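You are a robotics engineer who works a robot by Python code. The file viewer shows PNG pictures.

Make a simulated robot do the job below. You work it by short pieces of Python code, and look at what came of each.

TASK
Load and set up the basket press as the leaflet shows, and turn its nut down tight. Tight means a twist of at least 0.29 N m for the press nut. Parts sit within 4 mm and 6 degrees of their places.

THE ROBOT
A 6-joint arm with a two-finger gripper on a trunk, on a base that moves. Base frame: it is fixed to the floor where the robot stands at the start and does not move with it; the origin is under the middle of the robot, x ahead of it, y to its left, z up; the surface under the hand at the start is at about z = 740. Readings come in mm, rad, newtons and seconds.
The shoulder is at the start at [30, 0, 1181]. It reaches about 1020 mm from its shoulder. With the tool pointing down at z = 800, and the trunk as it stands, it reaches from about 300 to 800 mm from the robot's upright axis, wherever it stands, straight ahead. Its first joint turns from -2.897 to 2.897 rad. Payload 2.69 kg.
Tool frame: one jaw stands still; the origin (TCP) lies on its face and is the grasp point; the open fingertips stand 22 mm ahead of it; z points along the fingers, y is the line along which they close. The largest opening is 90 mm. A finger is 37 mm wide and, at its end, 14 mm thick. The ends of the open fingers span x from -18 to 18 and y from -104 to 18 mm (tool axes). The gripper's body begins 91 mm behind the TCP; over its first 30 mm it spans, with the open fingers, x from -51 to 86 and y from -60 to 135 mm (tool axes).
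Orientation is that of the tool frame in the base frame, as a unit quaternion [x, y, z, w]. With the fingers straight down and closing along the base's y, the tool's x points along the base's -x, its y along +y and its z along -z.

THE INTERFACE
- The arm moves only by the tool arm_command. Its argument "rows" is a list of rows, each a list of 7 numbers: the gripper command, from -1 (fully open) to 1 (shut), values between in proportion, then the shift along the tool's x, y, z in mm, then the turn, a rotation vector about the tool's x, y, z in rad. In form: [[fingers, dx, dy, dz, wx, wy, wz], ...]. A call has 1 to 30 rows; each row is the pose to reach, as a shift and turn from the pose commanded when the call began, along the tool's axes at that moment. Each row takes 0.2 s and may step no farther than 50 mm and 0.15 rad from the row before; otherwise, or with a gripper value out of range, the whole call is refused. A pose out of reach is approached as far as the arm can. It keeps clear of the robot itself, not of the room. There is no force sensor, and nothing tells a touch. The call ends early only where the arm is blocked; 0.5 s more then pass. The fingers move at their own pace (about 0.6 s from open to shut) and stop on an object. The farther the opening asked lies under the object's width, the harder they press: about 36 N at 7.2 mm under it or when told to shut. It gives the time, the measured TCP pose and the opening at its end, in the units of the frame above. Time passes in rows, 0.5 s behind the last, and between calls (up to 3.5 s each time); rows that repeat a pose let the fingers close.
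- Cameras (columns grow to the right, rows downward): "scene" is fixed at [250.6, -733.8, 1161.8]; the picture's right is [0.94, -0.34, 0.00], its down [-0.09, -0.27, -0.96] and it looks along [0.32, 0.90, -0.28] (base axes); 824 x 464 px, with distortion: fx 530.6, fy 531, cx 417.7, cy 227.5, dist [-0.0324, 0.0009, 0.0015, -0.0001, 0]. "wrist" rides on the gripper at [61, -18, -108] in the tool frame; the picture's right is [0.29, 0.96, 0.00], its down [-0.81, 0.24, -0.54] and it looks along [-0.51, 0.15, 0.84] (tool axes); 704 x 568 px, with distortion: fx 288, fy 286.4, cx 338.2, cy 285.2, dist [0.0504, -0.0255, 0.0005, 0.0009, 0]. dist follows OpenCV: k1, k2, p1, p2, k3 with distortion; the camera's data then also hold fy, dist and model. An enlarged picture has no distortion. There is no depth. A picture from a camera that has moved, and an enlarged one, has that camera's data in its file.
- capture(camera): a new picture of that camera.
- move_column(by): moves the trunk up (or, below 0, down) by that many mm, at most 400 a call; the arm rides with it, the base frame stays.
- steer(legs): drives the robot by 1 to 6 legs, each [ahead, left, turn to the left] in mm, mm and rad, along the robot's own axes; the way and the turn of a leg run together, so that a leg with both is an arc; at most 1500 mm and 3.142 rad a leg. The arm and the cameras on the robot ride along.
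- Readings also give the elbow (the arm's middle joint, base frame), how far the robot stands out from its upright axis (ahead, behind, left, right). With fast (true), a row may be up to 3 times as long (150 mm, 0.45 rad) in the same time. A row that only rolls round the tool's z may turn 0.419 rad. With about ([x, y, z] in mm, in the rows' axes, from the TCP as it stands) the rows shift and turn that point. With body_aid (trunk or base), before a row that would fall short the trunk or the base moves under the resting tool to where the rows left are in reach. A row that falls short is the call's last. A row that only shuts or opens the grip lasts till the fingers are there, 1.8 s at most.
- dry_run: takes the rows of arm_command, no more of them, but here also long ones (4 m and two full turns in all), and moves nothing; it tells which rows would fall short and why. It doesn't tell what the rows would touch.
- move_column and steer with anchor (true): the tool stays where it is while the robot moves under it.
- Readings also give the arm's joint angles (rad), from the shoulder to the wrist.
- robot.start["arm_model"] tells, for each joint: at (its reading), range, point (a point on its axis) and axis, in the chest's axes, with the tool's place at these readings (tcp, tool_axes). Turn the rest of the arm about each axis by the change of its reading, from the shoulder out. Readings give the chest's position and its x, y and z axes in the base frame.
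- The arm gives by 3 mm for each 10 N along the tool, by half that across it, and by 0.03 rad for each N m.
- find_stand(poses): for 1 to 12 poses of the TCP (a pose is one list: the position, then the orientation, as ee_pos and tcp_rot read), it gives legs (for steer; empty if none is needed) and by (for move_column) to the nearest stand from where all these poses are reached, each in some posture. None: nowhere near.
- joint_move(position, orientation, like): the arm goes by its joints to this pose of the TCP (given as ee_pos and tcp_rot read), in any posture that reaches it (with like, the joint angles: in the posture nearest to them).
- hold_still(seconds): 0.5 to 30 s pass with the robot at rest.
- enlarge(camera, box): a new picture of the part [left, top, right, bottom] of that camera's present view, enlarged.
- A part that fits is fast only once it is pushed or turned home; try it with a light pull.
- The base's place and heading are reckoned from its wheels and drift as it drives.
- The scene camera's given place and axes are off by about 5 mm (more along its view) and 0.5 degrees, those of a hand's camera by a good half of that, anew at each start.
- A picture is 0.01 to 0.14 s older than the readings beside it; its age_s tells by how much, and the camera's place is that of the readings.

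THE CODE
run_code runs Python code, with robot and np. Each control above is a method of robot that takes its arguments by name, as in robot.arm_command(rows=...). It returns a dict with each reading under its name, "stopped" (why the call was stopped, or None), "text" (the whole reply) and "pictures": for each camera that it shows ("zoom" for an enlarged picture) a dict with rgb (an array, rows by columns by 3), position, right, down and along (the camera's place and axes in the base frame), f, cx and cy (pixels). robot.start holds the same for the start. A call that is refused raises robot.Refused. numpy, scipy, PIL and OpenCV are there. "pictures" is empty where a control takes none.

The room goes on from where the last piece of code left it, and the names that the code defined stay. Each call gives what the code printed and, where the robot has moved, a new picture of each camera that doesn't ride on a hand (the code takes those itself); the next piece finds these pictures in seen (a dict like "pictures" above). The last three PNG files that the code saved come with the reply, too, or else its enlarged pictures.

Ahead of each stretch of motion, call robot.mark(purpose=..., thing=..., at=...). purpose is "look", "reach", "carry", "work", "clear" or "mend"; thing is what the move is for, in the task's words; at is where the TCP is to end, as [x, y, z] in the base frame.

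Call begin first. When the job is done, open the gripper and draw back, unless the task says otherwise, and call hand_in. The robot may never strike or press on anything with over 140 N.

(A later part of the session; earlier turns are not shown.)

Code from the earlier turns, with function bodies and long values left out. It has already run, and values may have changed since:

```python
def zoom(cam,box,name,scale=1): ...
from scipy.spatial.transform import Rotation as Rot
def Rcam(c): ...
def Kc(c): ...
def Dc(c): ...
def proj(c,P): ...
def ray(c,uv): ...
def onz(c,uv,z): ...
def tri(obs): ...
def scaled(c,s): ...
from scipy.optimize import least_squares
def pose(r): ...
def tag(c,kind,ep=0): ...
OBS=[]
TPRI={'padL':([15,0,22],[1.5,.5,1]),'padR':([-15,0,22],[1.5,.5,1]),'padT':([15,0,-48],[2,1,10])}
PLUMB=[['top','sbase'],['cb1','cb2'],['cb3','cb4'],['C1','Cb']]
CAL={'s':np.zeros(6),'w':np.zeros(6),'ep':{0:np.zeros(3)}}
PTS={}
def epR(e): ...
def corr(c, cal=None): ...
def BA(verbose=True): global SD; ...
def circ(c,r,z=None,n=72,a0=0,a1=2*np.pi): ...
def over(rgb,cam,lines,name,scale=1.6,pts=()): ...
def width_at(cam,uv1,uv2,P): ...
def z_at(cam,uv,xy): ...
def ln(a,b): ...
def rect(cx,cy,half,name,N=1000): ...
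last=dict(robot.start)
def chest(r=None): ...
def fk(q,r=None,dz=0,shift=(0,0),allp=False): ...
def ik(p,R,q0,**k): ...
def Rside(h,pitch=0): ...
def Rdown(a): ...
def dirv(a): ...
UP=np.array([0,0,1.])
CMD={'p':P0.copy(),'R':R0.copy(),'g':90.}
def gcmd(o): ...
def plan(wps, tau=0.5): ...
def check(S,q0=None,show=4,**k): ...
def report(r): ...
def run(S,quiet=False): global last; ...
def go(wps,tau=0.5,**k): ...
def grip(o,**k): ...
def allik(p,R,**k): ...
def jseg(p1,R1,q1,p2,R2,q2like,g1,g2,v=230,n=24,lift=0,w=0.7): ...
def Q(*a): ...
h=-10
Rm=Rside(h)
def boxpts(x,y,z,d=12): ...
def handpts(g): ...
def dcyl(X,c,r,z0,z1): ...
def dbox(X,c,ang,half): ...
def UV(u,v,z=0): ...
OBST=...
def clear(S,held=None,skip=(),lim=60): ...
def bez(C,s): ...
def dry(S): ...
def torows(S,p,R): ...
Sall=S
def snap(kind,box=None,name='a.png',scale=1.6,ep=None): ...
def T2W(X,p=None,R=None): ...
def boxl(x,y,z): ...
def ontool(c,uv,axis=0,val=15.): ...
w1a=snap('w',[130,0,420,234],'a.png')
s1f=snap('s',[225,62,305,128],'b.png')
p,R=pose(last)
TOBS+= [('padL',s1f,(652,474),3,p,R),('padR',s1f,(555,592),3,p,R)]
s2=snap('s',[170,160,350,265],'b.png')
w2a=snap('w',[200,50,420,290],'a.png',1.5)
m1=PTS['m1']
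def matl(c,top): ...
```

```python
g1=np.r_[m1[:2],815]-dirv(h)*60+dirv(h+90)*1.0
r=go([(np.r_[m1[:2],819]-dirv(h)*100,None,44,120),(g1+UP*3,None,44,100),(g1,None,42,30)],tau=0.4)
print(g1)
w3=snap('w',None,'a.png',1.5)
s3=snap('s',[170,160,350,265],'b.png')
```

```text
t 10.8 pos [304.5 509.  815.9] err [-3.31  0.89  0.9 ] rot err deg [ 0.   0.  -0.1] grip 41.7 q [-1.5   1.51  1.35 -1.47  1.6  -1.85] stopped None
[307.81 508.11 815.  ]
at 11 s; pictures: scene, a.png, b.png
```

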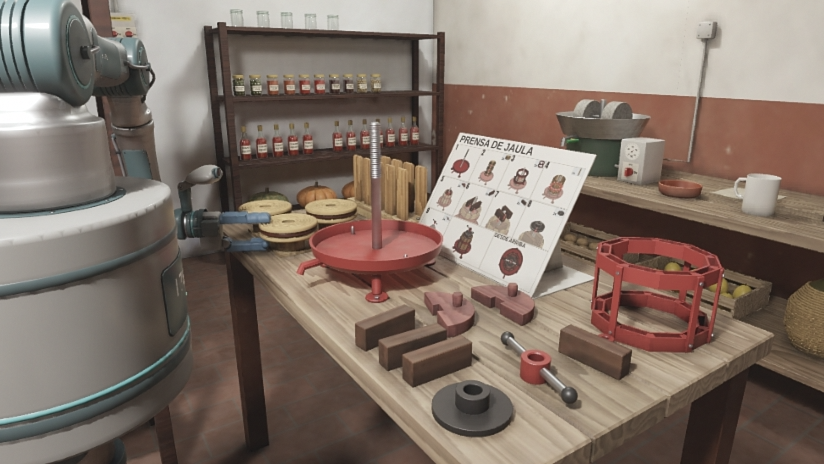

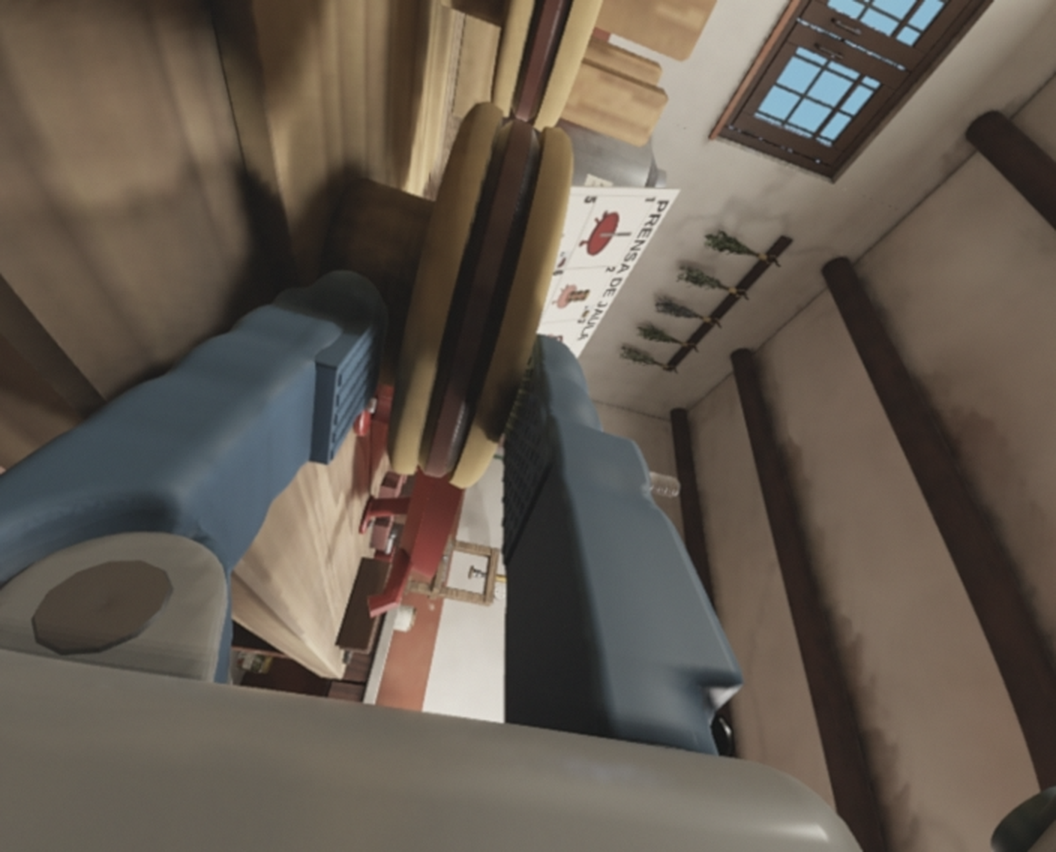

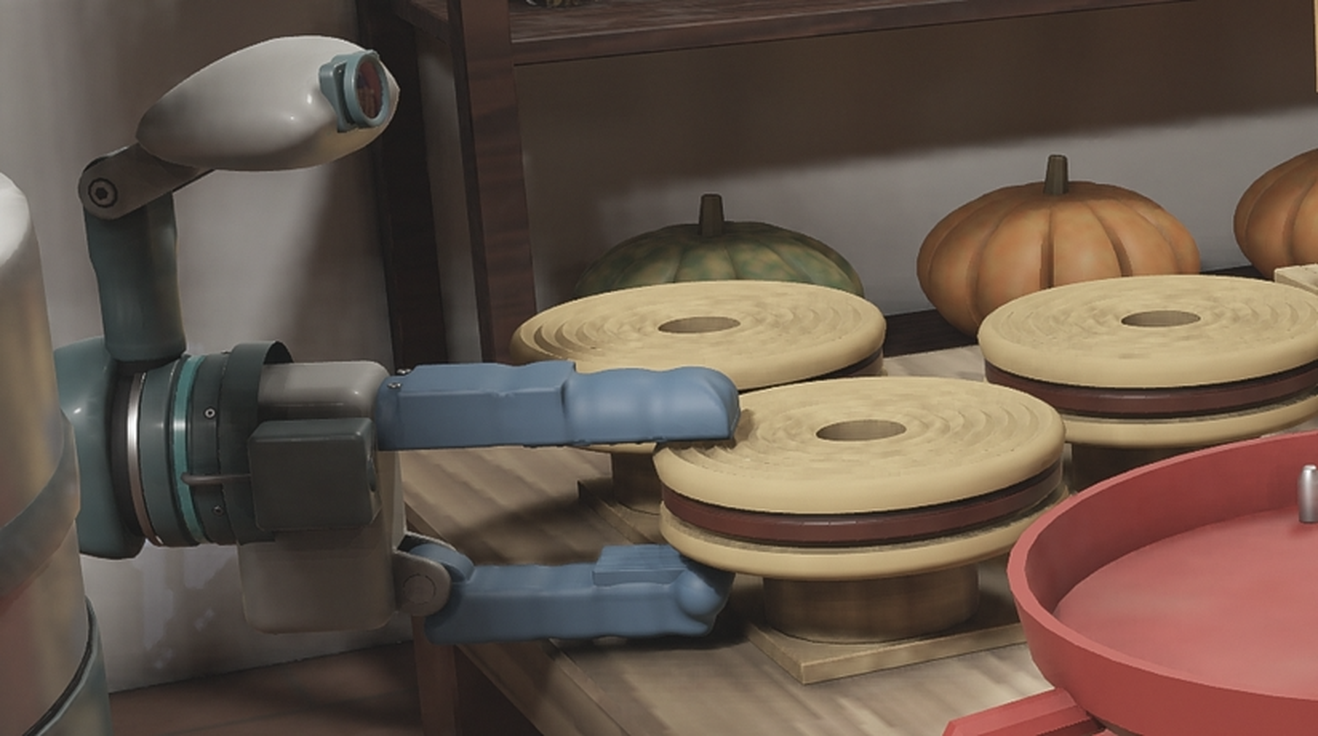

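```python
def sync():
    p,R=pose(last);CMD['p']=p;CMD['R']=R
sync()
g1=np.r_[m1[:2],814.3]-dirv(h)*58+dirv(h+90)*1.0
S=plan([(g1,Rm,37,30)],0.3);r=run(S+[(g1,Rm,0)]*3)
robot.mark(purpose='carry',thing='first filled mat',at=list(map(float,np.r_[PTS['top'][:2],880]-dirv(h)*58)))
Pg,Rg=pose(last)
r=go([(g1+UP*60,None,0,120)],0.4)
w3=snap('w',None,'a.png',1.5)
s3=snap('s',[170,140,350,245],'b.png')
```

```text
t 13.3 pos [311.3 508.  814.5] err [1.53 0.24 0.2 ] rot err deg [-0.14  0.41  0.19] grip 33.7 q [-1.49  1.51  1.36 -1.49  1.59 -1.84] stopped None
t 14.6 pos [312.1 506.8 874.4] err [ 2.33 -0.96  0.1 ] rot err deg [ 0.07  0.17 -0.04] grip 33.7 q [-1.49  1.36  1.49 -1.49  1.59 -1.85] stopped None
at 15 s; pictures: scene, a.png, b.png
```

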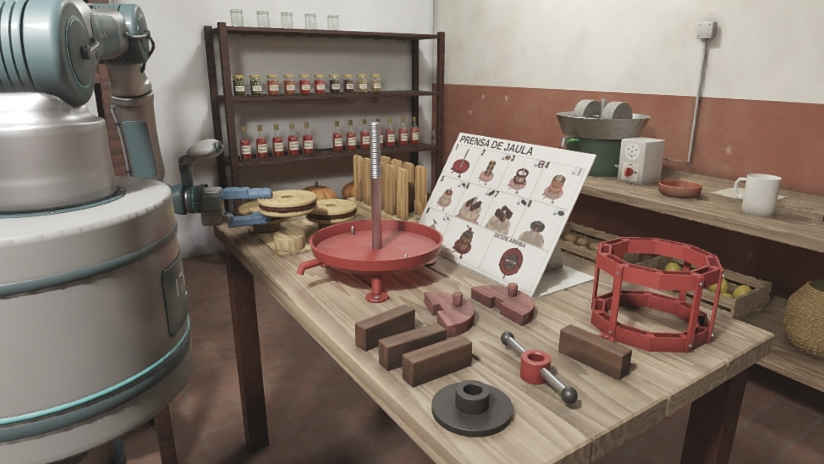

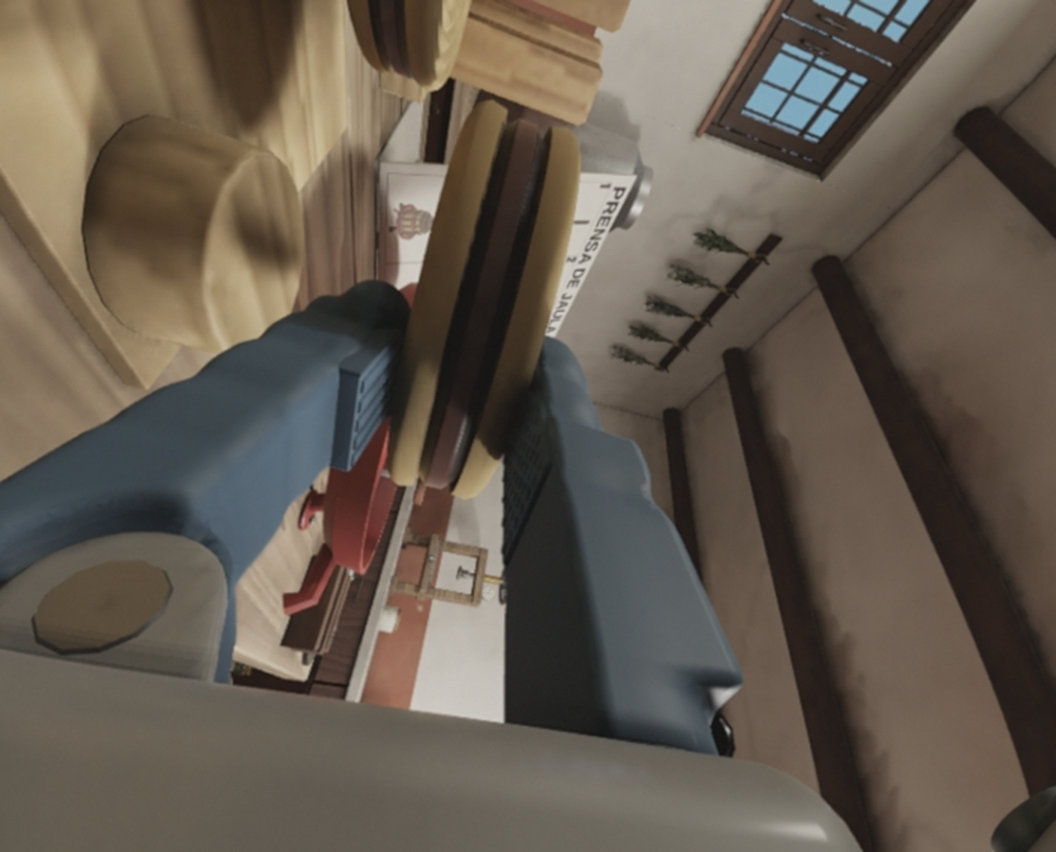

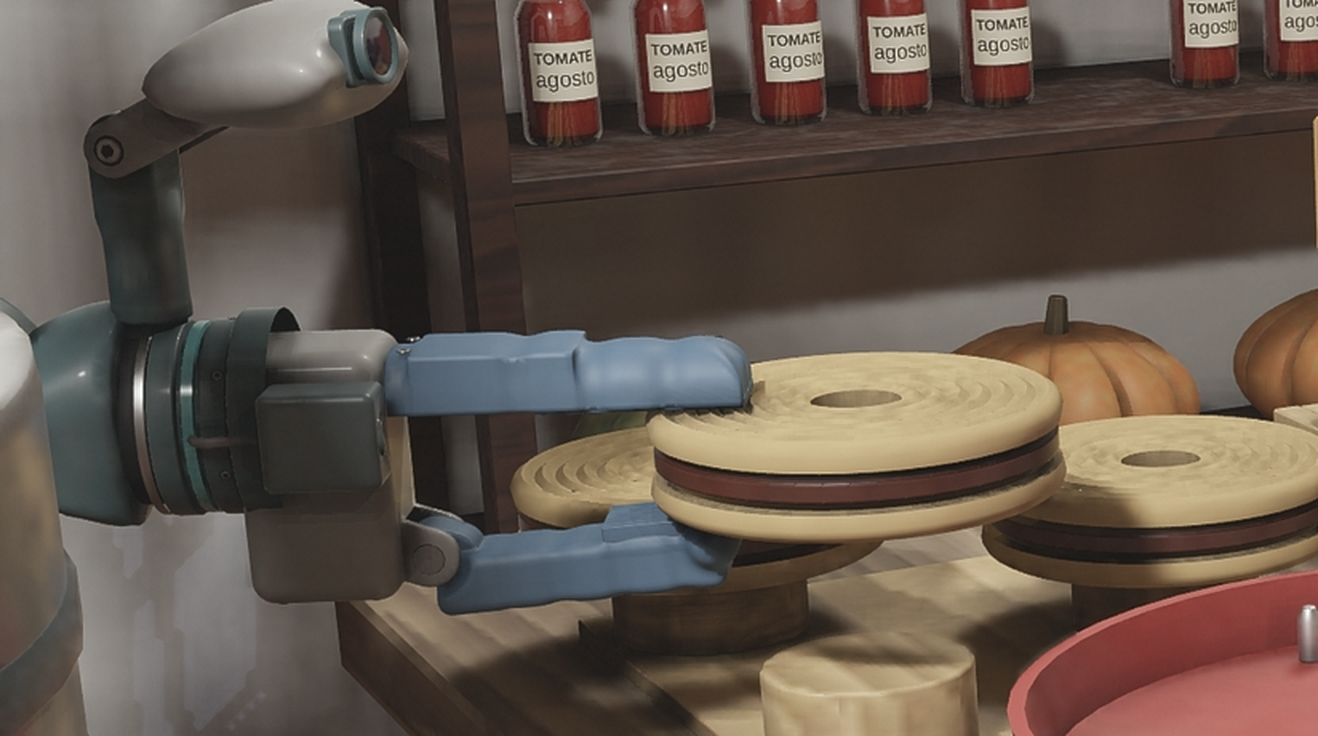

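```python
print('by grip',Rg.T@(m1-Pg),'scene',ontool(s3,[(856,399)],1,0))
def fitmat(w,uvs,y=(-4.5,-29)):
    # two end points of the upper mat's silhouette in the wrist view -> centre in the tool frame
    cc=corr(w);E,t=epR(CAL['ep'][w['ep']]);p=E@w['P']+t;R=E@w['R'];o=R.T@(cc['position']-p);d=ray(cc,uvs)@R
    a=np.arctan2(d[:,0],d[:,2]);half=abs(a[0]-a[1])/2;D=68.0/np.sin(half);m=a.mean()
    return np.array([o[0]+D*np.sin(m),0,o[2]+D*np.cos(m)])
print('wrist',fitmat(w3,[(562,126),(465,498)]))
cm=np.array([-0.5,0,56.5])
sync()
Sp=PTS['top'];Rm=Rside(-10)
tgt=np.r_[Sp[:2],Sp[2]+33.7+12]-Rm@cm
held=circ([0,0,0],68,0,24);held=np.r_[np.c_[held[:,0],np.zeros(24),held[:,1]+56.5],np.c_[held[:,0],np.full(24,-33.7),held[:,1]+56.5],[[0,-33.7,56.5]]]
C=[CMD['p'],CMD['p']+UP*180,np.r_[CMD['p'][:2]*.75+tgt[:2]*.25,1125],tgt]
W=[(bez(C,s),Rm,0,220) for s in np.linspace(0,1,21)[1:]]
S=plan(W);check(S,show=3);clear(S,held,skip=('m1',))
```

```text
by grip [-1.68 -0.86 56.54] scene [[-7.12  0.   58.02]]
wrist [ 2.5   0.   58.78]
0 [312. 507. 883.] [-1.48  1.34  1.52 -1.49  1.59 -1.85] err 0.0 elbow [  65.  408. 1232.] wrist [ 78. 548. 883.]
3 [320. 495. 984.] [-1.47  1.1   1.72 -1.5   1.59 -1.89] err 0.0 elbow [  69.  383. 1327.] wrist [ 86. 537. 984.]
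6 [ 360.  439. 1078.] [-1.37  0.84  1.98 -1.59  1.56 -1.89] err 0.0 elbow [  94.  328. 1421.] wrist [ 126.  481. 1078.]
9 [ 427.  347. 1106.] [-1.17  0.71  2.21 -1.79  1.52 -1.79] err 0.0 elbow [ 144.  276. 1462.] wrist [ 192.  388. 1106.]
12 [ 467.  290. 1104.] [-1.01  0.69  2.3  -1.95  1.51 -1.71] err 0.0 elbow [ 182.  251. 1468.] wrist [ 233.  331. 1104.]
rows 13 worst 0.0 max joint step 0.09
{'spindle': (12.0, 12), 'm2': (36.5, 0), 'm3': (49.2, 0)}
at 15 s; pictures: none, as the robot has not moved
```

```python
cm=np.array([0,0,57.3]);tgt=np.r_[Sp[:2],Sp[2]+33.7+12]-Rm@cm
C=[CMD['p'],CMD['p']+UP*180,np.r_[CMD['p'][:2]*.75+tgt[:2]*.25,1125],tgt]
r=go([(bez(C,s),Rm,0,220) for s in np.linspace(0,1,21)[1:]])
w4=snap('w',[150,40,450,340],'a.png',1.5)
s4=snap('s',[280,60,430,145],'b.png')
```

```text
t 17.6 pos [ 467.1  291.6 1105.4] err [0.48 2.15 1.39] rot err deg [ 0.12  0.1  -0.1 ] grip 33.7 q [-1.03  0.69  2.29 -1.93  1.51 -1.72] stopped None
at 18 s; pictures: scene, a.png, b.png
```

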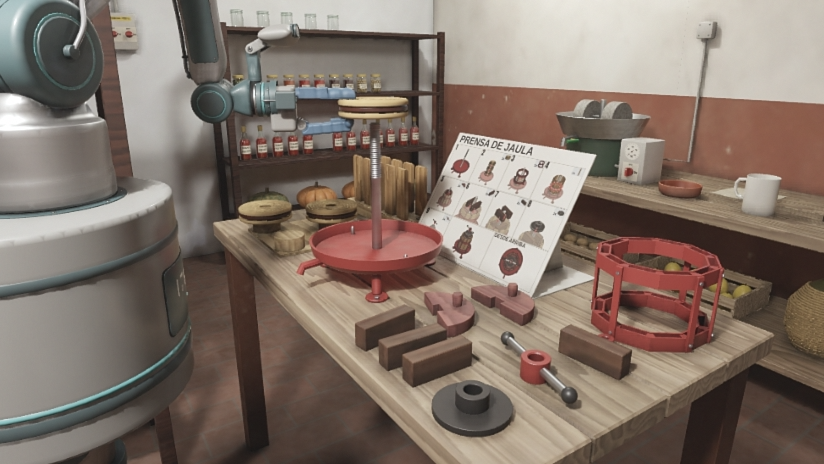

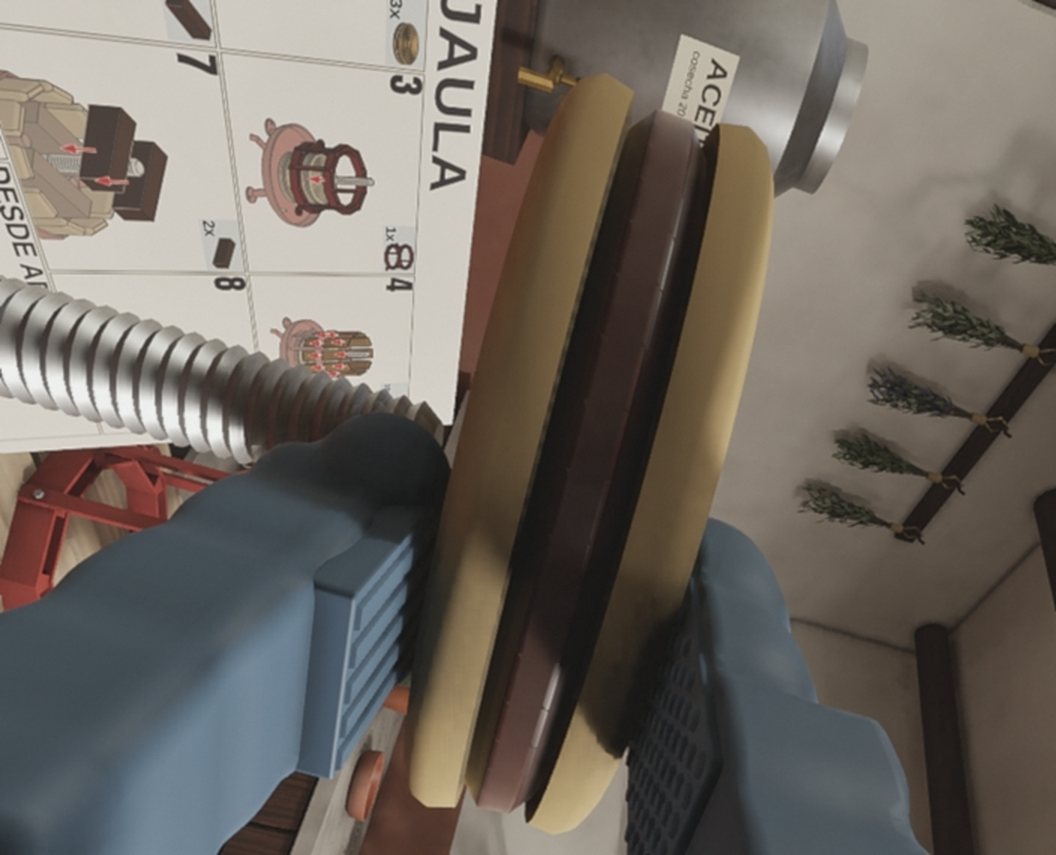

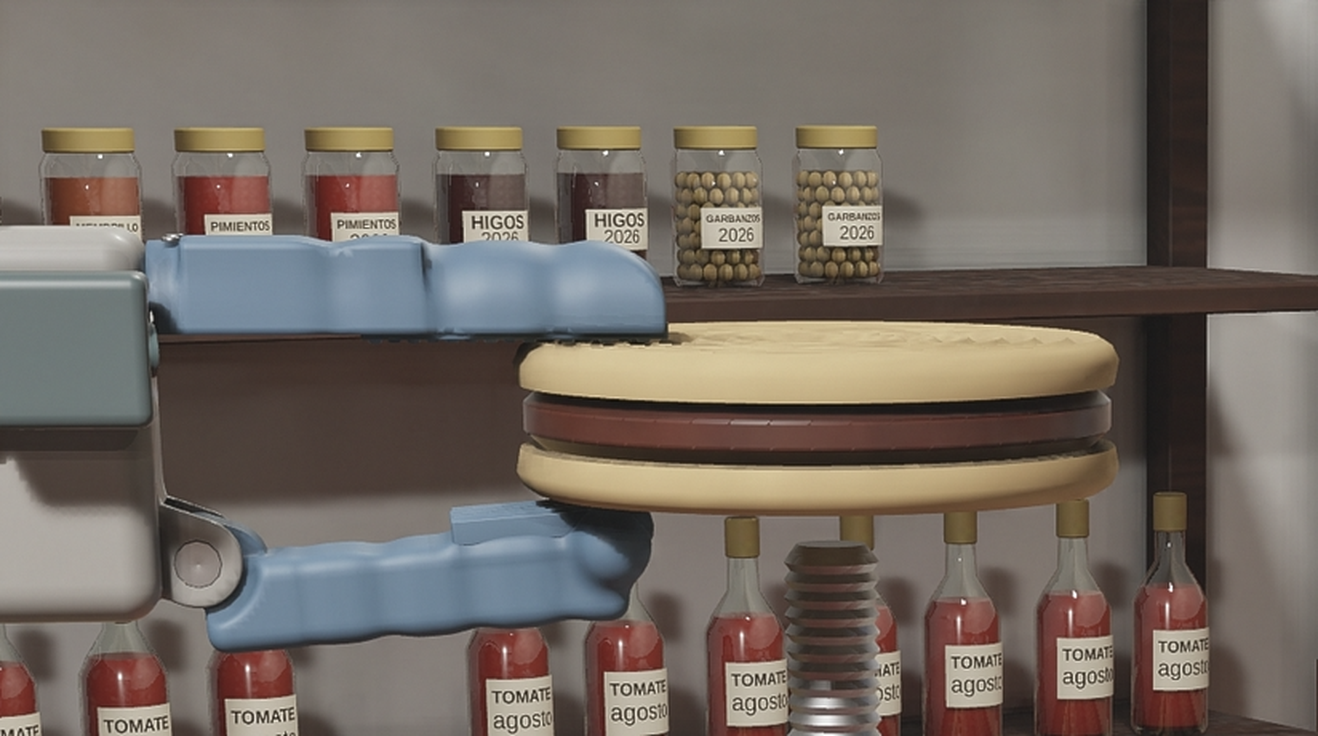

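```python
def bearing(c,uvs):
    cc=corr(c);d=ray(cc,uvs);return cc['position'],np.arctan2(d[:,1],d[:,0])
def cross2(bs):
    A=[];b=[]
    for p,a in bs:
        n=np.array([-np.sin(a),np.cos(a)]);A.append(n);b.append(n@p[:2])
    return np.linalg.lstsq(np.array(A),np.array(b),rcond=None)[0]
def axis_xy(*views):
    bs=[]
    for c,uvs in views:
        p,a=bearing(c,uvs);a=np.unwrap(a);bs.append((p,a.mean()))
    return cross2(bs)
sp=axis_xy((s4,[(785,562),(878,562),(788,712),(882,712)]),(w4,[(20,281),(5,386),(225,343),(205,451)]))
mt=axis_xy((s4,[(518,378),(1119,365),(517,462),(1119,462)]),(w4,[(735,124),(552,833),(603,73),(435,808)]))
p,R=pose(last);print(sp,Sp,mt,'mat in tool',R.T@(np.r_[mt,p[2]]-p))
print(ontool(s4,[(196,562),(213,648),(400,633),(620,616),(652,540),(150,620),(452,508),(665,337),(363,337)],0,-15))
```

```text
[524.54 282.82] [ 523.05  279.5  1058.31] [523.03 285.04] mat in tool [ 3.35  0.12 56.21]
[[-15.   -48.09 -83.22]
 [-15.   -66.91 -80.63]
 [-15.   -64.23 -39.7 ]
 [-15.   -61.17   9.05]
 [-15.   -44.47  16.68]
 [-15.   -60.58 -93.87]
 [-15.   -36.98 -27.12]
 [-15.    -0.37  20.85]
 [-15.    -0.07 -44.74]]
at 18 s; pictures: none, as the robot has not moved
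```

```python
NAX=[0]
def addaxis(c,uv,sig=2.):
    n='ax%d'%NAX[0];NAX[0]+=1;PTS[n]=z_at(c,uv,PTS['top']);OBS.append((n,c,uv,sig));PLUMB[0].append(n)
addaxis(w4,(12,333),3);addaxis(w4,(215,398),3)
p,R=pose(last);TOBS.append(('padR',s4,(665,338),2,p,R))
BA();print(PTS['top'])
sync()
d=np.array([2.0,-2.3,0]);p0=CMD['p']+d
low=np.r_[p0[:2],894]
S=plan([(p0-UP*5,Rm,0,30),(p0-UP*30,Rm,0,50),(low,Rm,0,130)],0.4)
check(S,show=0);dry(S)
r=run(S)
s5=snap('s',[250,160,450,272],'b.png')
```

```text
scene [ 0.56 -0.06  0.21] [ 0.95  0.32 -9.99] sd [0.08 0.11 0.04] [1.61 1.76 2.97]
wrist [-0.02  0.05  0.01] [-2.22  2.05 -2.15] sd [0.08 0.08 0.09] [0.92 0.68 0.76]
rms 0.45678104080382903 0.26469804059752833
[ 524.58  280.99 1058.33]
rows 13 worst 0.0 max joint step 0.07
every row is in reach
t 20.6 pos [469.2 286.8 893. ] err [ 0.1 -2.5 -1. ] rot err deg [-0.29 -0.03  0.31] grip 33.7 q [-1.01  1.25  2.04 -1.96  1.63 -1.44] stopped None
at 21 s; pictures: scene, b.png
```

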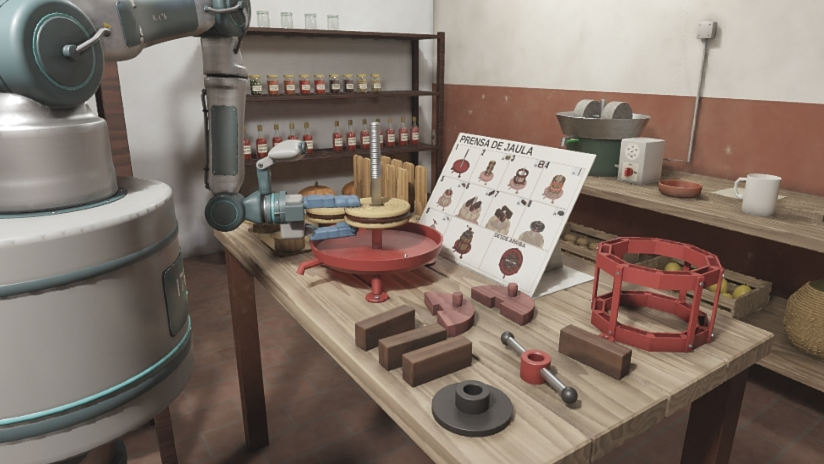

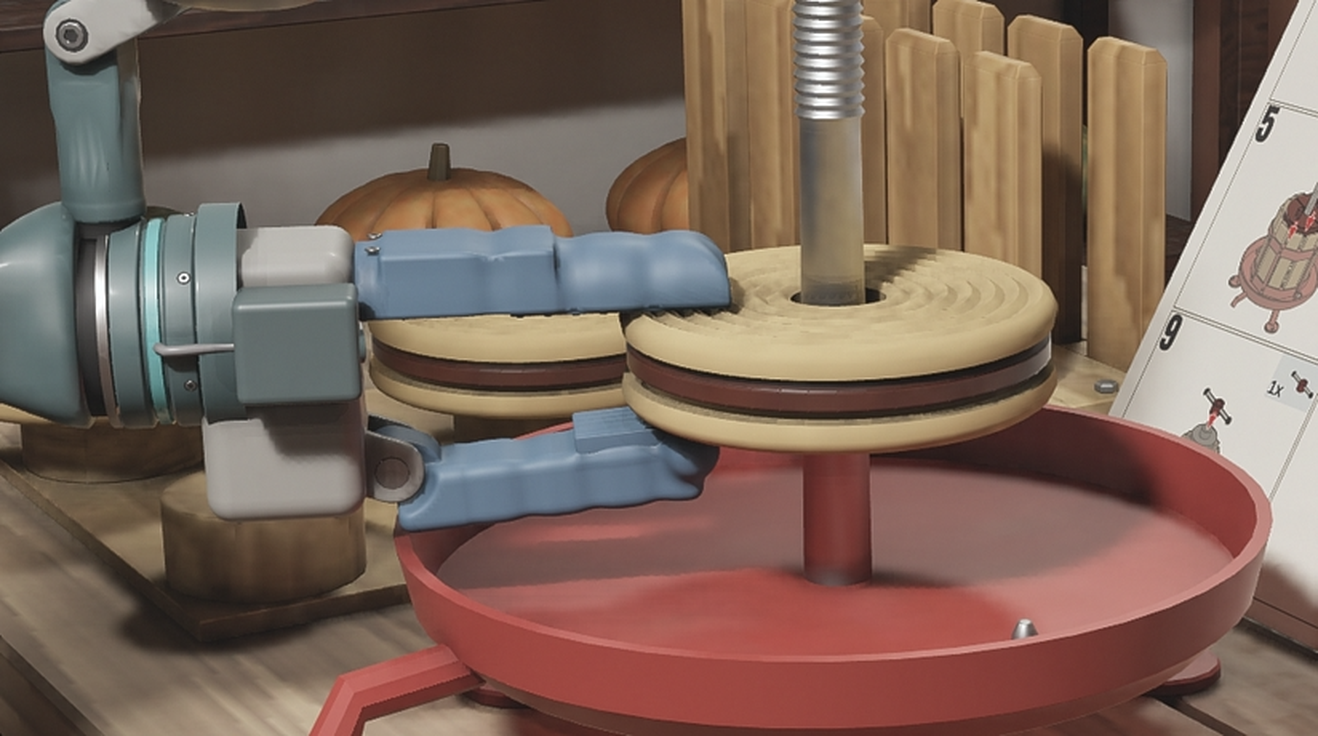

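```python
def ringpts(r,z0,z1):
    t=np.linspace(0,2*np.pi,20,endpoint=False);return np.concatenate([np.c_[r*np.cos(t),r*np.sin(t),np.full(20,z)] for z in np.linspace(z0,z1,int((z1-z0)/12)+2)])
BODY=np.r_[boxpts((-22,22),(-61,22),(-135,-91),8),boxpts((-51,-22),(-18,18),(-126,-91),8),boxpts((45,86),(-38,2),(-140,-98),8),boxpts((25,50),(-25,0),(-150,-120),8),ringpts(36,-195,-125),boxpts((-50,50),(80,135),(-185,-91)),boxpts((-15,15),(30,90),(-185,-155)),boxpts((-55,55),(-55,55),(-285,-195),15)]
def handpts(g):
    F=np.r_[boxpts((-16,16),(0,14),(12,22),6),boxpts((-17,17),(0,22),(-91,12),6)]
    M=np.r_[boxpts((-17,17),(-27,-3),(8,72),6),boxpts((-17,17),(-28,-10),(-3,8),6),boxpts((-18.5,18.5),(-25,3),(72,90),5),boxpts((-18.5,18.5),(-12,6),(90,99),4)]
    a=np.arcsin(np.clip((g-39)/92,-1,1));c,s=np.cos(a),np.sin(a)
    M=np.c_[M[:,0],-45+M[:,1]*c-M[:,2]*s,-82+M[:,1]*s+M[:,2]*c]
    return np.r_[BODY,F,M]
over(s5['img'],s5,[],'a.png',1,pts=list(T2W(handpts(33.7)[::7])))
sync()
robot.mark(purpose='clear',thing='first filled mat',at=list(map(float,CMD['p']-dirv(-10)*70+UP*21)))
p0=CMD['p'].copy()
S=[(p0+UP*0.5,Rm,o) for o in (38,44,51,58)]
CMDg=CMD['g'];CMD['g']=58
S+=plan([(p0-dirv(-10)*70+UP*23,Rm,58,70)],0.4);CMD['g']=CMDg
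r=run(S)
s6=snap('s',[250,160,450,272],'b.png')
```

```text
t 23.8 pos [400.1 300.3 915.9] err [-0.16  1.34 -0.1 ] rot err deg [-0.35 -0.08 -0.1 ] grip 58.4 q [-1.19  1.2   2.12 -1.77  1.61 -1.4 ] stopped None
at 24 s; pictures: scene, a.png, b.png
```

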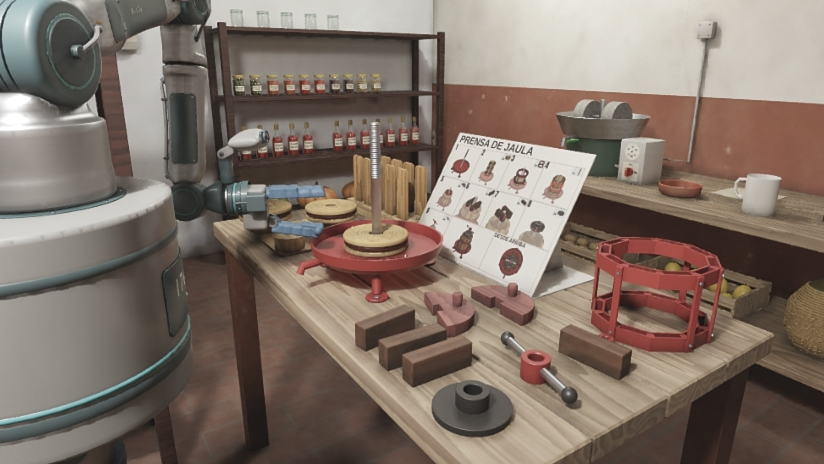

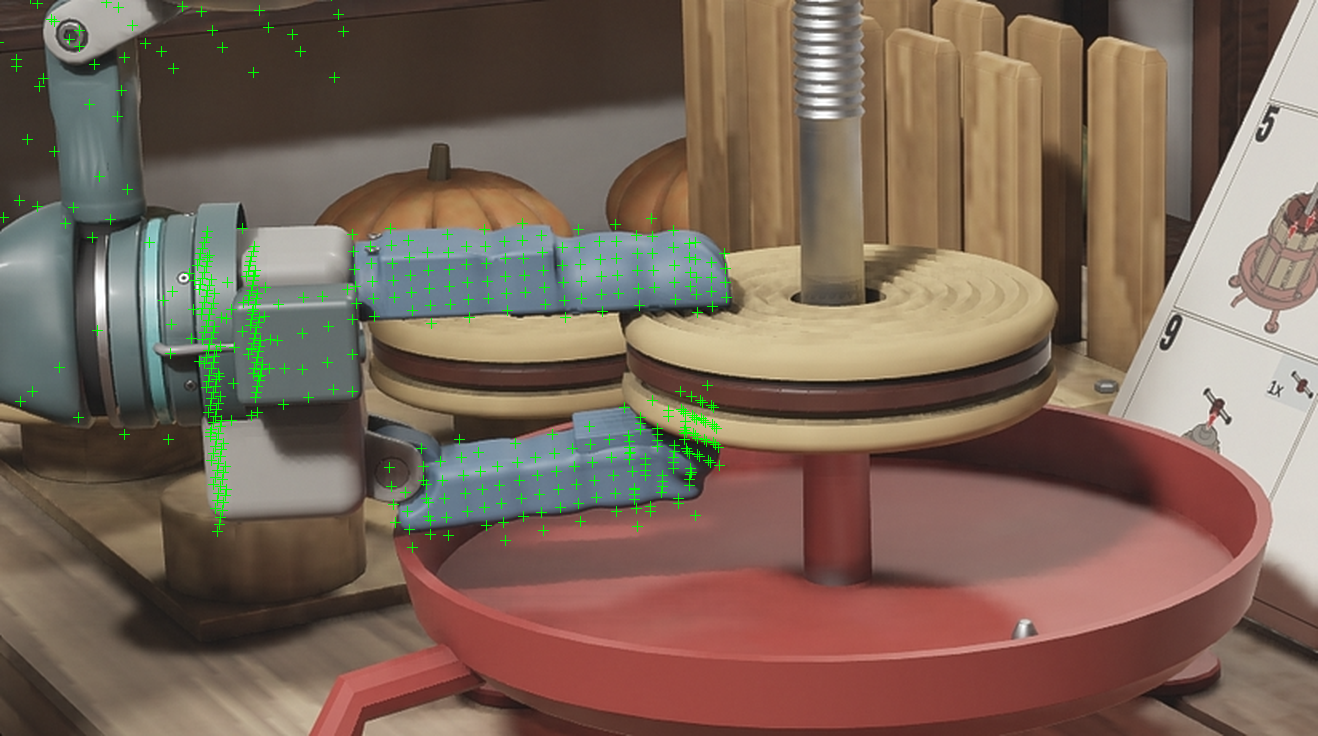

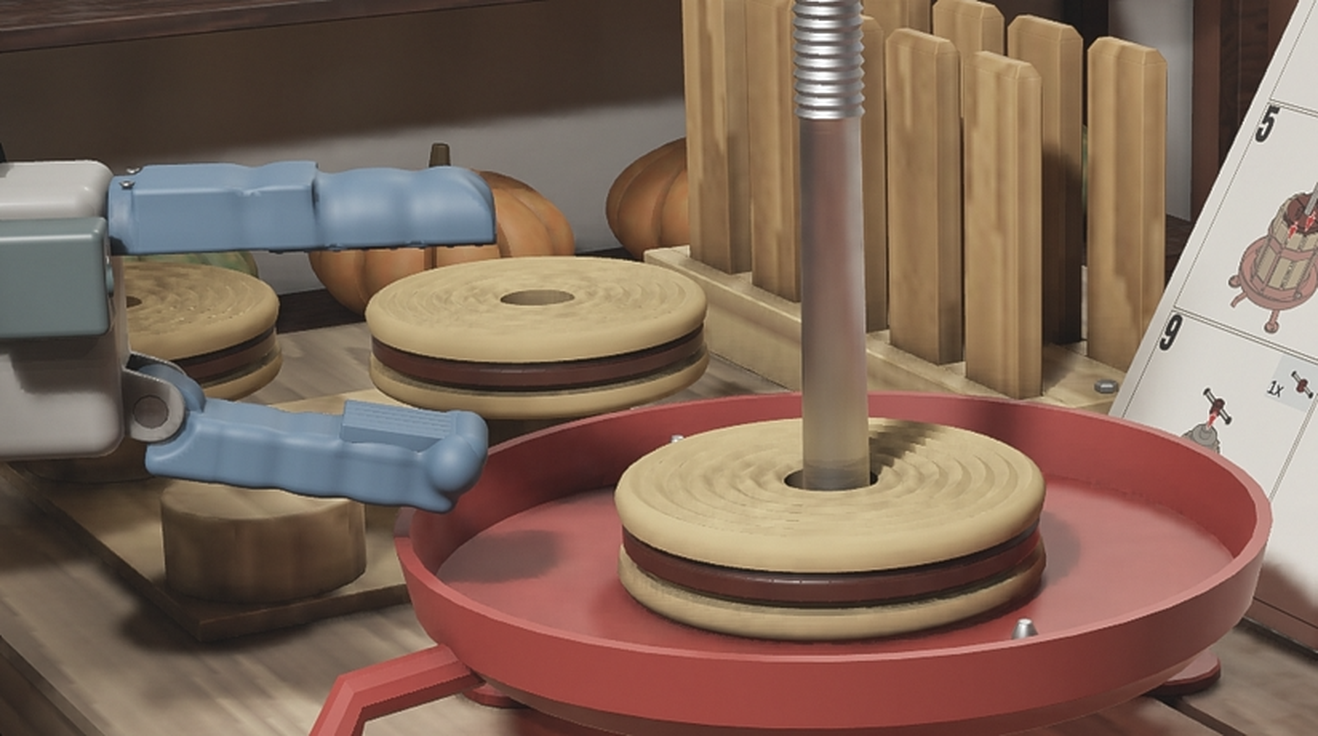

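```python
TPRI['hinge']=([-17,-46,-82],[5,5,5]);TPRI['screw']=([-15,75,-172],[15,15,15])
def addt(n,c,uv,sig=2.): TOBS.append((n,c,uv,sig,c['P'],c['R']))
for c,uv in[(s2,(181,575)),(s3,(428,558)),(s4,(196,562)),(s5,(391,471)),(s6,(150,411))]: addt('hinge',c,uv)
for c,uv in[(s3,(106,151)),(s5,(70,35))]: addt('screw',c,uv)
BA()
for n in['top','m2','m3','hinge','screw']: print(n,PTS[n],SD[n])
del OBST['m1']
OBST['stack']=lambda X:dcyl(X,PTS['top'],70,801,STK)
STK=835
sync()
m2=PTS['m2'];h=5;Rm2=Rside(h)
pre=np.r_[m2[:2],820]-dirv(h)*125
C=[CMD['p'],np.array([260,400,935]),np.array([150,620,880]),pre-dirv(h)*40,pre]
ss=np.linspace(0,1,25)[1:]
W=[(bez(C,s),Rside(-10+15*min(1,s*1.4)),58-14*s,230) for s in ss]
S=plan(W);check(S,show=3);clear(S);dry(S)
```

```text
scene [ 0.54 -0.06  0.19] [  1.04   0.89 -10.69] sd [0.08 0.08 0.04] [1.31 1.59 2.61]
wrist [-0.    0.04 -0.  ] [-2.52  1.88 -2.21] sd [0.07 0.08 0.08] [0.9  0.67 0.74]
rms 0.45583820973978434 0.6060659370982103
top [ 524.72  280.97 1058.26] [0.6  0.57 0.67]
m2 [325.6  666.33 810.83] [0.97 2.61 1.3 ]
m3 [492.39 619.27 810.84] [1.18 2.56 1.3 ]
hinge [-14.17 -48.07 -82.88] [3.08 0.73 0.51]
screw [ -14.7    89.51 -166.62] [5.97 1.21 1.1 ]
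0 [393. 306. 917.] [-1.21  1.2   2.11 -1.75  1.6  -1.41] err 0.0 elbow [ 167.  369. 1292.] wrist [159. 346. 916.]
3 [319. 376. 917.] [-1.44  1.19  2.01 -1.58  1.57 -1.5 ] err 0.0 elbow [  80.  390. 1293.] wrist [ 82. 404. 917.]
6 [246. 473. 902.] [-1.62  1.26  1.76 -1.47  1.58 -1.7 ] err 0.0 elbow [  12.  399. 1268.] wrist [  8. 486. 902.]
9 [191. 577. 867.] [-1.7   1.41  1.37 -1.47  1.61 -1.92] err 0.0 elbow [ -25.  405. 1205.] wrist [-47. 570. 867.]
12 [195. 652. 823.] [-1.68  1.62  0.96 -1.55  1.58 -2.13] err 0.0 elbow [ -16.  402. 1120.] wrist [-42. 632. 823.]
13 [201. 655. 820.] [-1.67  1.64  0.94 -1.56  1.58 -2.14] err 0.0 elbow [ -12.  402. 1115.] wrist [-36. 635. 820.]
rows 14 worst 0.0 max joint step 0.16
{'tray': (4.6, 0), 'table': (9.5, 13), 'm2': (35.5, 13), 'stack': (50.9, 0)}
every row is in reach
at 24 s; pictures: scene
```

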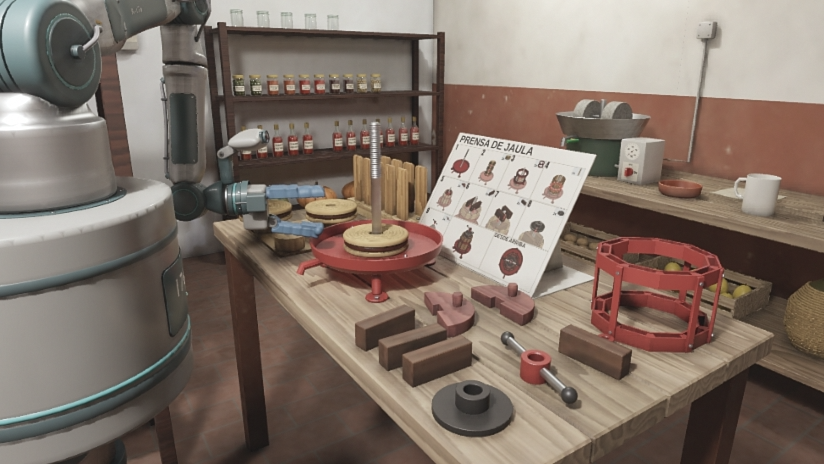

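```python
robot.mark(purpose='reach',thing='second filled mat',at=list(map(float,np.r_[m2[:2],814]-dirv(h)*57)))
r=run(S)
w7=snap('w',[180,30,420,300],'a.png',1.5)
s7=snap('s',[170,160,350,265],'b.png')
over(w7['img'],w7,matl(m2,813)+[circ(m2,35.6,750)],'a.png',1)
over(s7['img'],s7,matl(m2,813),'b.png',1)
```

```text
t 27.2 pos [200.3 655.  824.8] err [-0.78 -0.44  4.8 ] rot err deg [0.57 0.14 0.16] grip 43.5 q [-1.68  1.62  0.97 -1.55  1.58 -2.12] stopped None
at 27 s; pictures: scene, a.png, b.png
```

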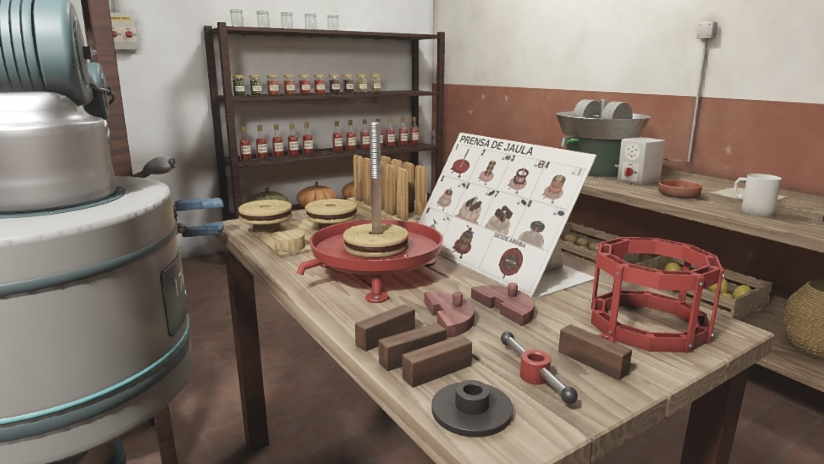

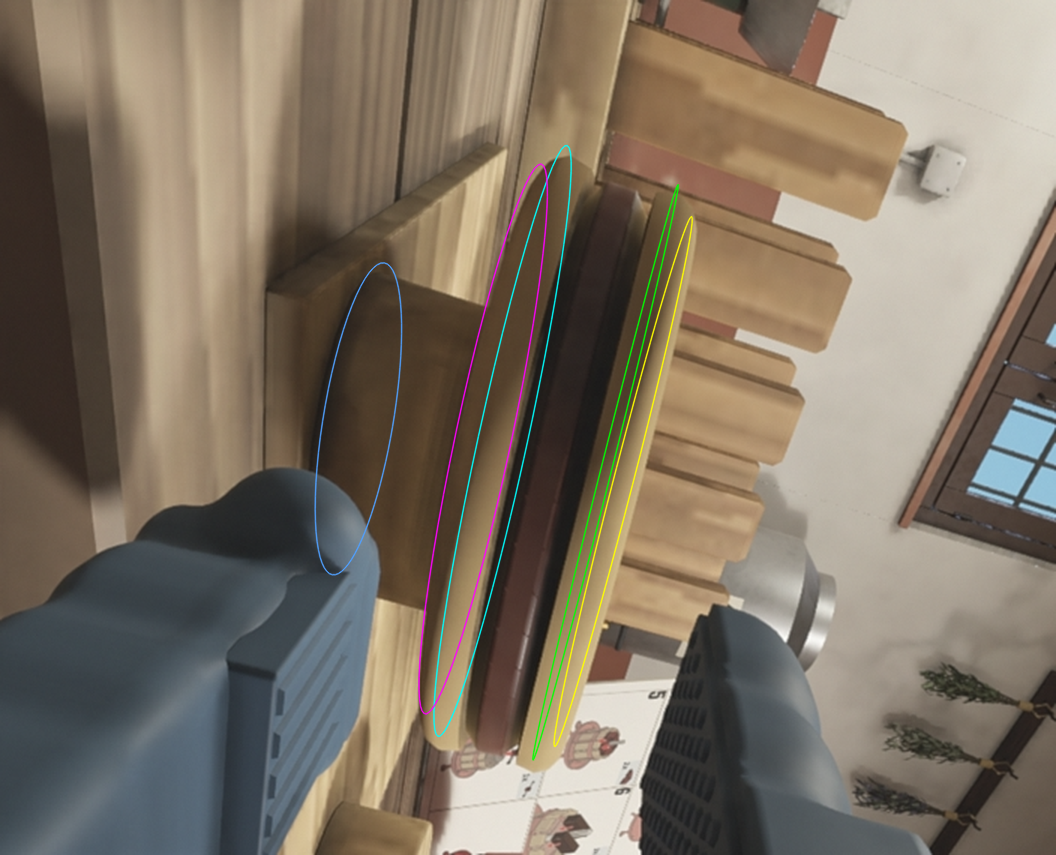

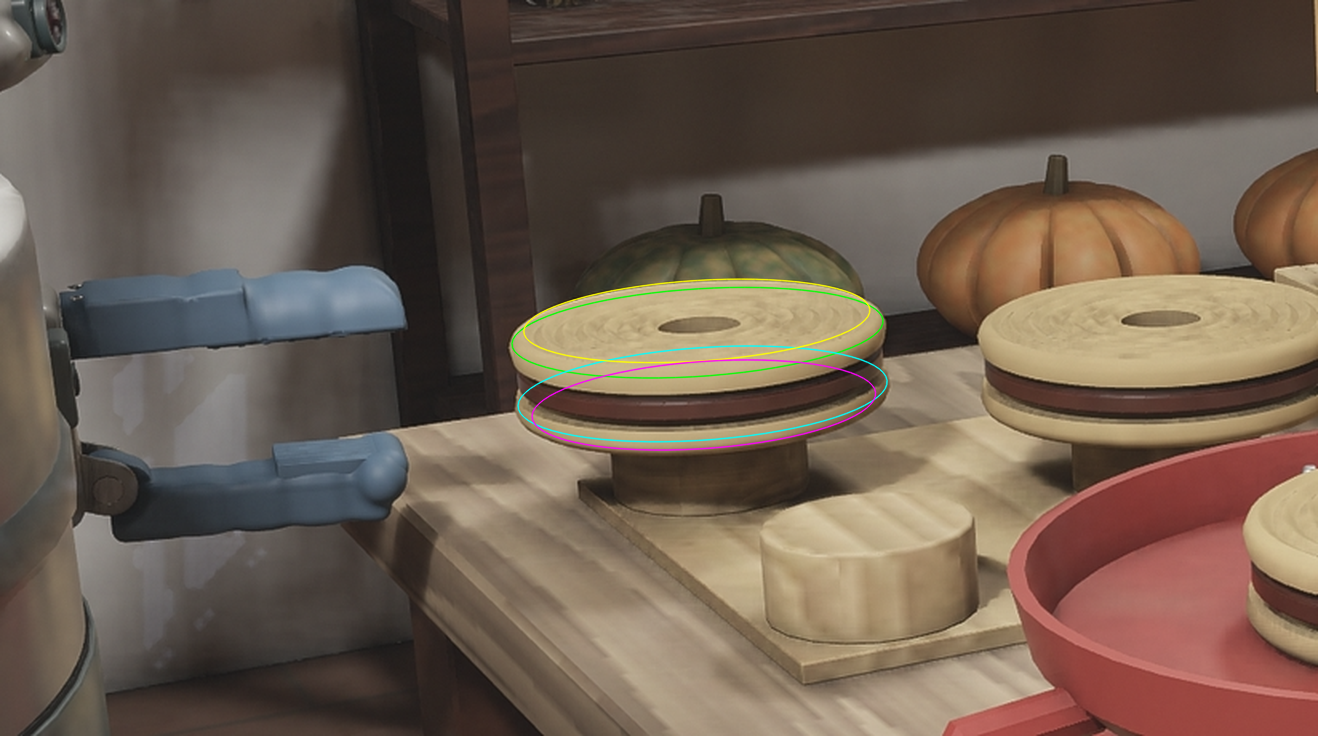

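```python
LOG=[(pose(last)[0]*0+s6['P'],s6['R'].copy(),s6['P'],s6['R'])]
def logpose():
    p,R=pose(last);LOG.append((CMD['p'].copy(),CMD['R'].copy(),p,R))
def refit():
    global LOG
    c=np.mean([l[0] for l in LOG],0)
    def f(x):
        G=Rot.from_rotvec(x[:3]).as_matrix()
        return np.concatenate([np.r_[(G@(l[0]-c)+c+x[3:]-l[2])/1.2,Rot.from_matrix(G@l[1]@l[3].T).as_rotvec()/0.004] for l in LOG])
    x=least_squares(f,np.zeros(6),loss='soft_l1').x;G=Rot.from_rotvec(x[:3]).as_matrix()
    LOG=[(G@(l[0]-c)+c+x[3:],G@l[1],l[2],l[3]) for l in LOG]
    CMD['p']=G@(CMD['p']-c)+c+x[3:];CMD['R']=G@CMD['R']
    p,R=pose(last);print('refit',np.degrees(x[:3]),x[3:],'now err',p-CMD['p'],np.degrees(Rot.from_matrix(R@CMD['R'].T).as_rotvec()))
def settle(): logpose();refit()
def perr(): return pose(last)[0]-CMD['p']
settle()
c2=axis_xy((s7,[(510,348),(886,322)]),(w7,[(668,188),(535,772),(565,156),(447,751)]));print(c2)
g2=np.r_[c2,813.3]-dirv(h)*57.5
S=plan([(np.r_[c2,818]-dirv(h)*100,Rm2,44,120),(g2+UP*4-dirv(h)*4,Rm2,43,100),(g2,Rm2,37,25)],0.4)
r=run(S);settle()
print(pose(last)[1].T@(np.r_[c2,812.5]-pose(last)[0]))
s8=snap('s',[170,160,350,265],'b.png')
```

```text
refit [0.47 0.11 0.11] [-0.39 -0.22  2.4 ] now err [ 0.03 -0.42  0.74] [0.1  0.02 0.05]
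[325.77 663.89]
t 29.3 pos [267.9 658.4 813. ] err [-0.59 -0.48 -0.3 ] rot err deg [-0.04 -0.29 -0.13] grip 37.2 q [-1.57  1.65  0.92 -1.65  1.53 -2.13] stopped None
refit [-0.02 -0.07 -0.01] [-0.19 -0.18 -0.13] now err [-0.48 -0.29 -0.09] [-0.02 -0.22 -0.12]
[ 0.56 -0.79 58.13]
at 29 s; pictures: scene, b.png
```

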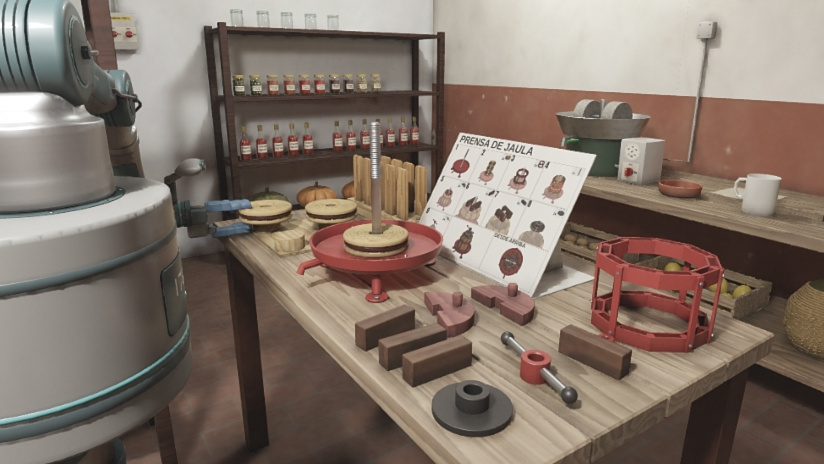

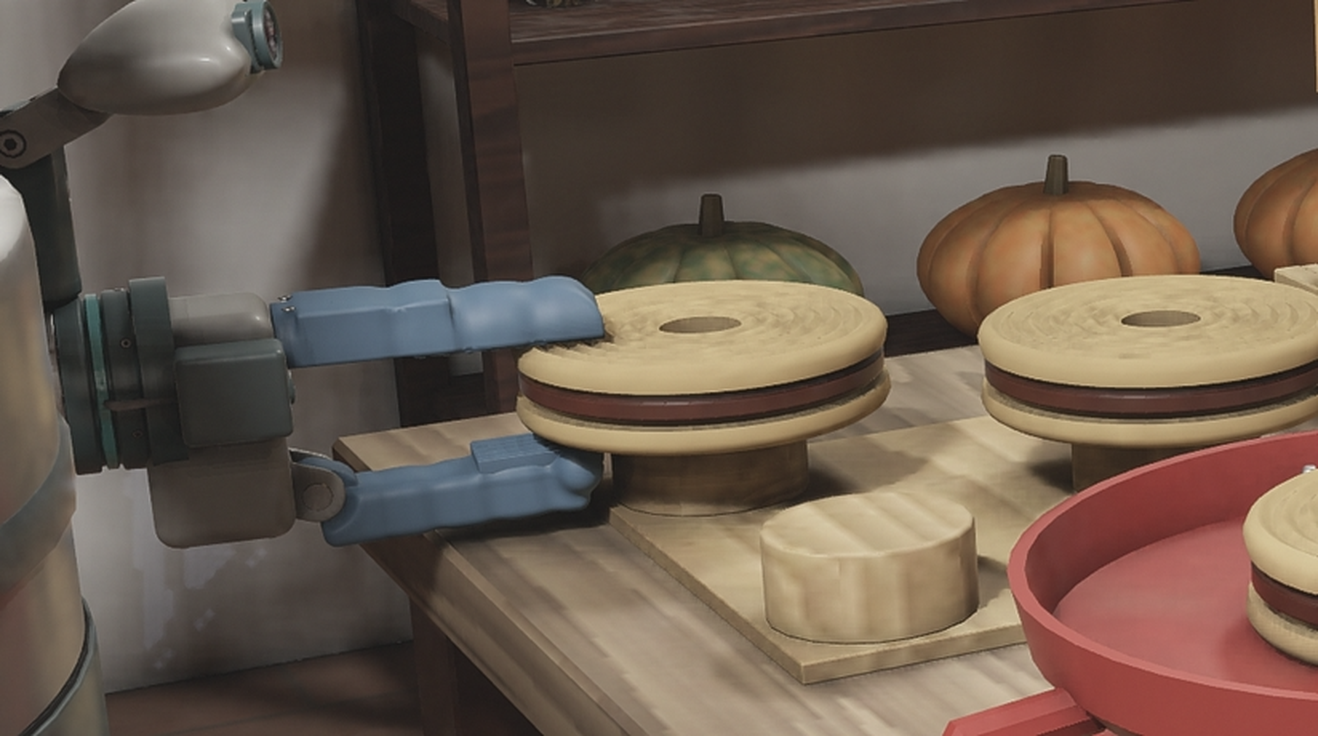

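```python
r=grip(0)
Sp=PTS['top'].copy()
robot.mark(purpose='carry',thing='second filled mat',at=list(map(float,np.r_[Sp[:2],895]-dirv(-10)*57)))
cm=np.array([0.6,0,57.3]);tgt=np.r_[Sp[:2],Sp[2]+33.7+12]-Rm@cm
C=[CMD['p'],CMD['p']+UP*150,np.array([330,500,1130]),tgt]
W=[(bez(C,s),Rside(5-15*s),0,220) for s in np.linspace(0,1,25)[1:]]
S=plan(W);clear(S,held,skip=('m2',))
del OBST['m2']
r=run(S);settle()
w9=snap('w',[150,40,450,340],'a.png',1.5)
s9=snap('s',[280,60,430,145],'b.png')
```

```text
t 29.9 pos [268.  658.5 812.9] err [-0.38 -0.19 -0.19] rot err deg [ 0.09 -0.21 -0.23] grip 33.9 q [-1.57  1.65  0.92 -1.65  1.53 -2.13] stopped None
{'spindle': (12.0, 15), 'table': (17.2, 0), 'pedm2': (7.2, 0), 'm3': (34.4, 1)}
t 33.5 pos [ 470.7  289.2 1103.5] err [ 2.51 -1.13 -0.46] rot err deg [-0.23  0.02  0.13] grip 33.9 q [-1.02  0.69  2.3  -1.95  1.51 -1.72] stopped None
refit [-0.    0.06  0.04] [ 0.46 -0.25 -0.13] now err [ 1.73 -0.99 -0.21] [-0.22 -0.04  0.09]
at 34 s; pictures: scene, a.png, b.png
```

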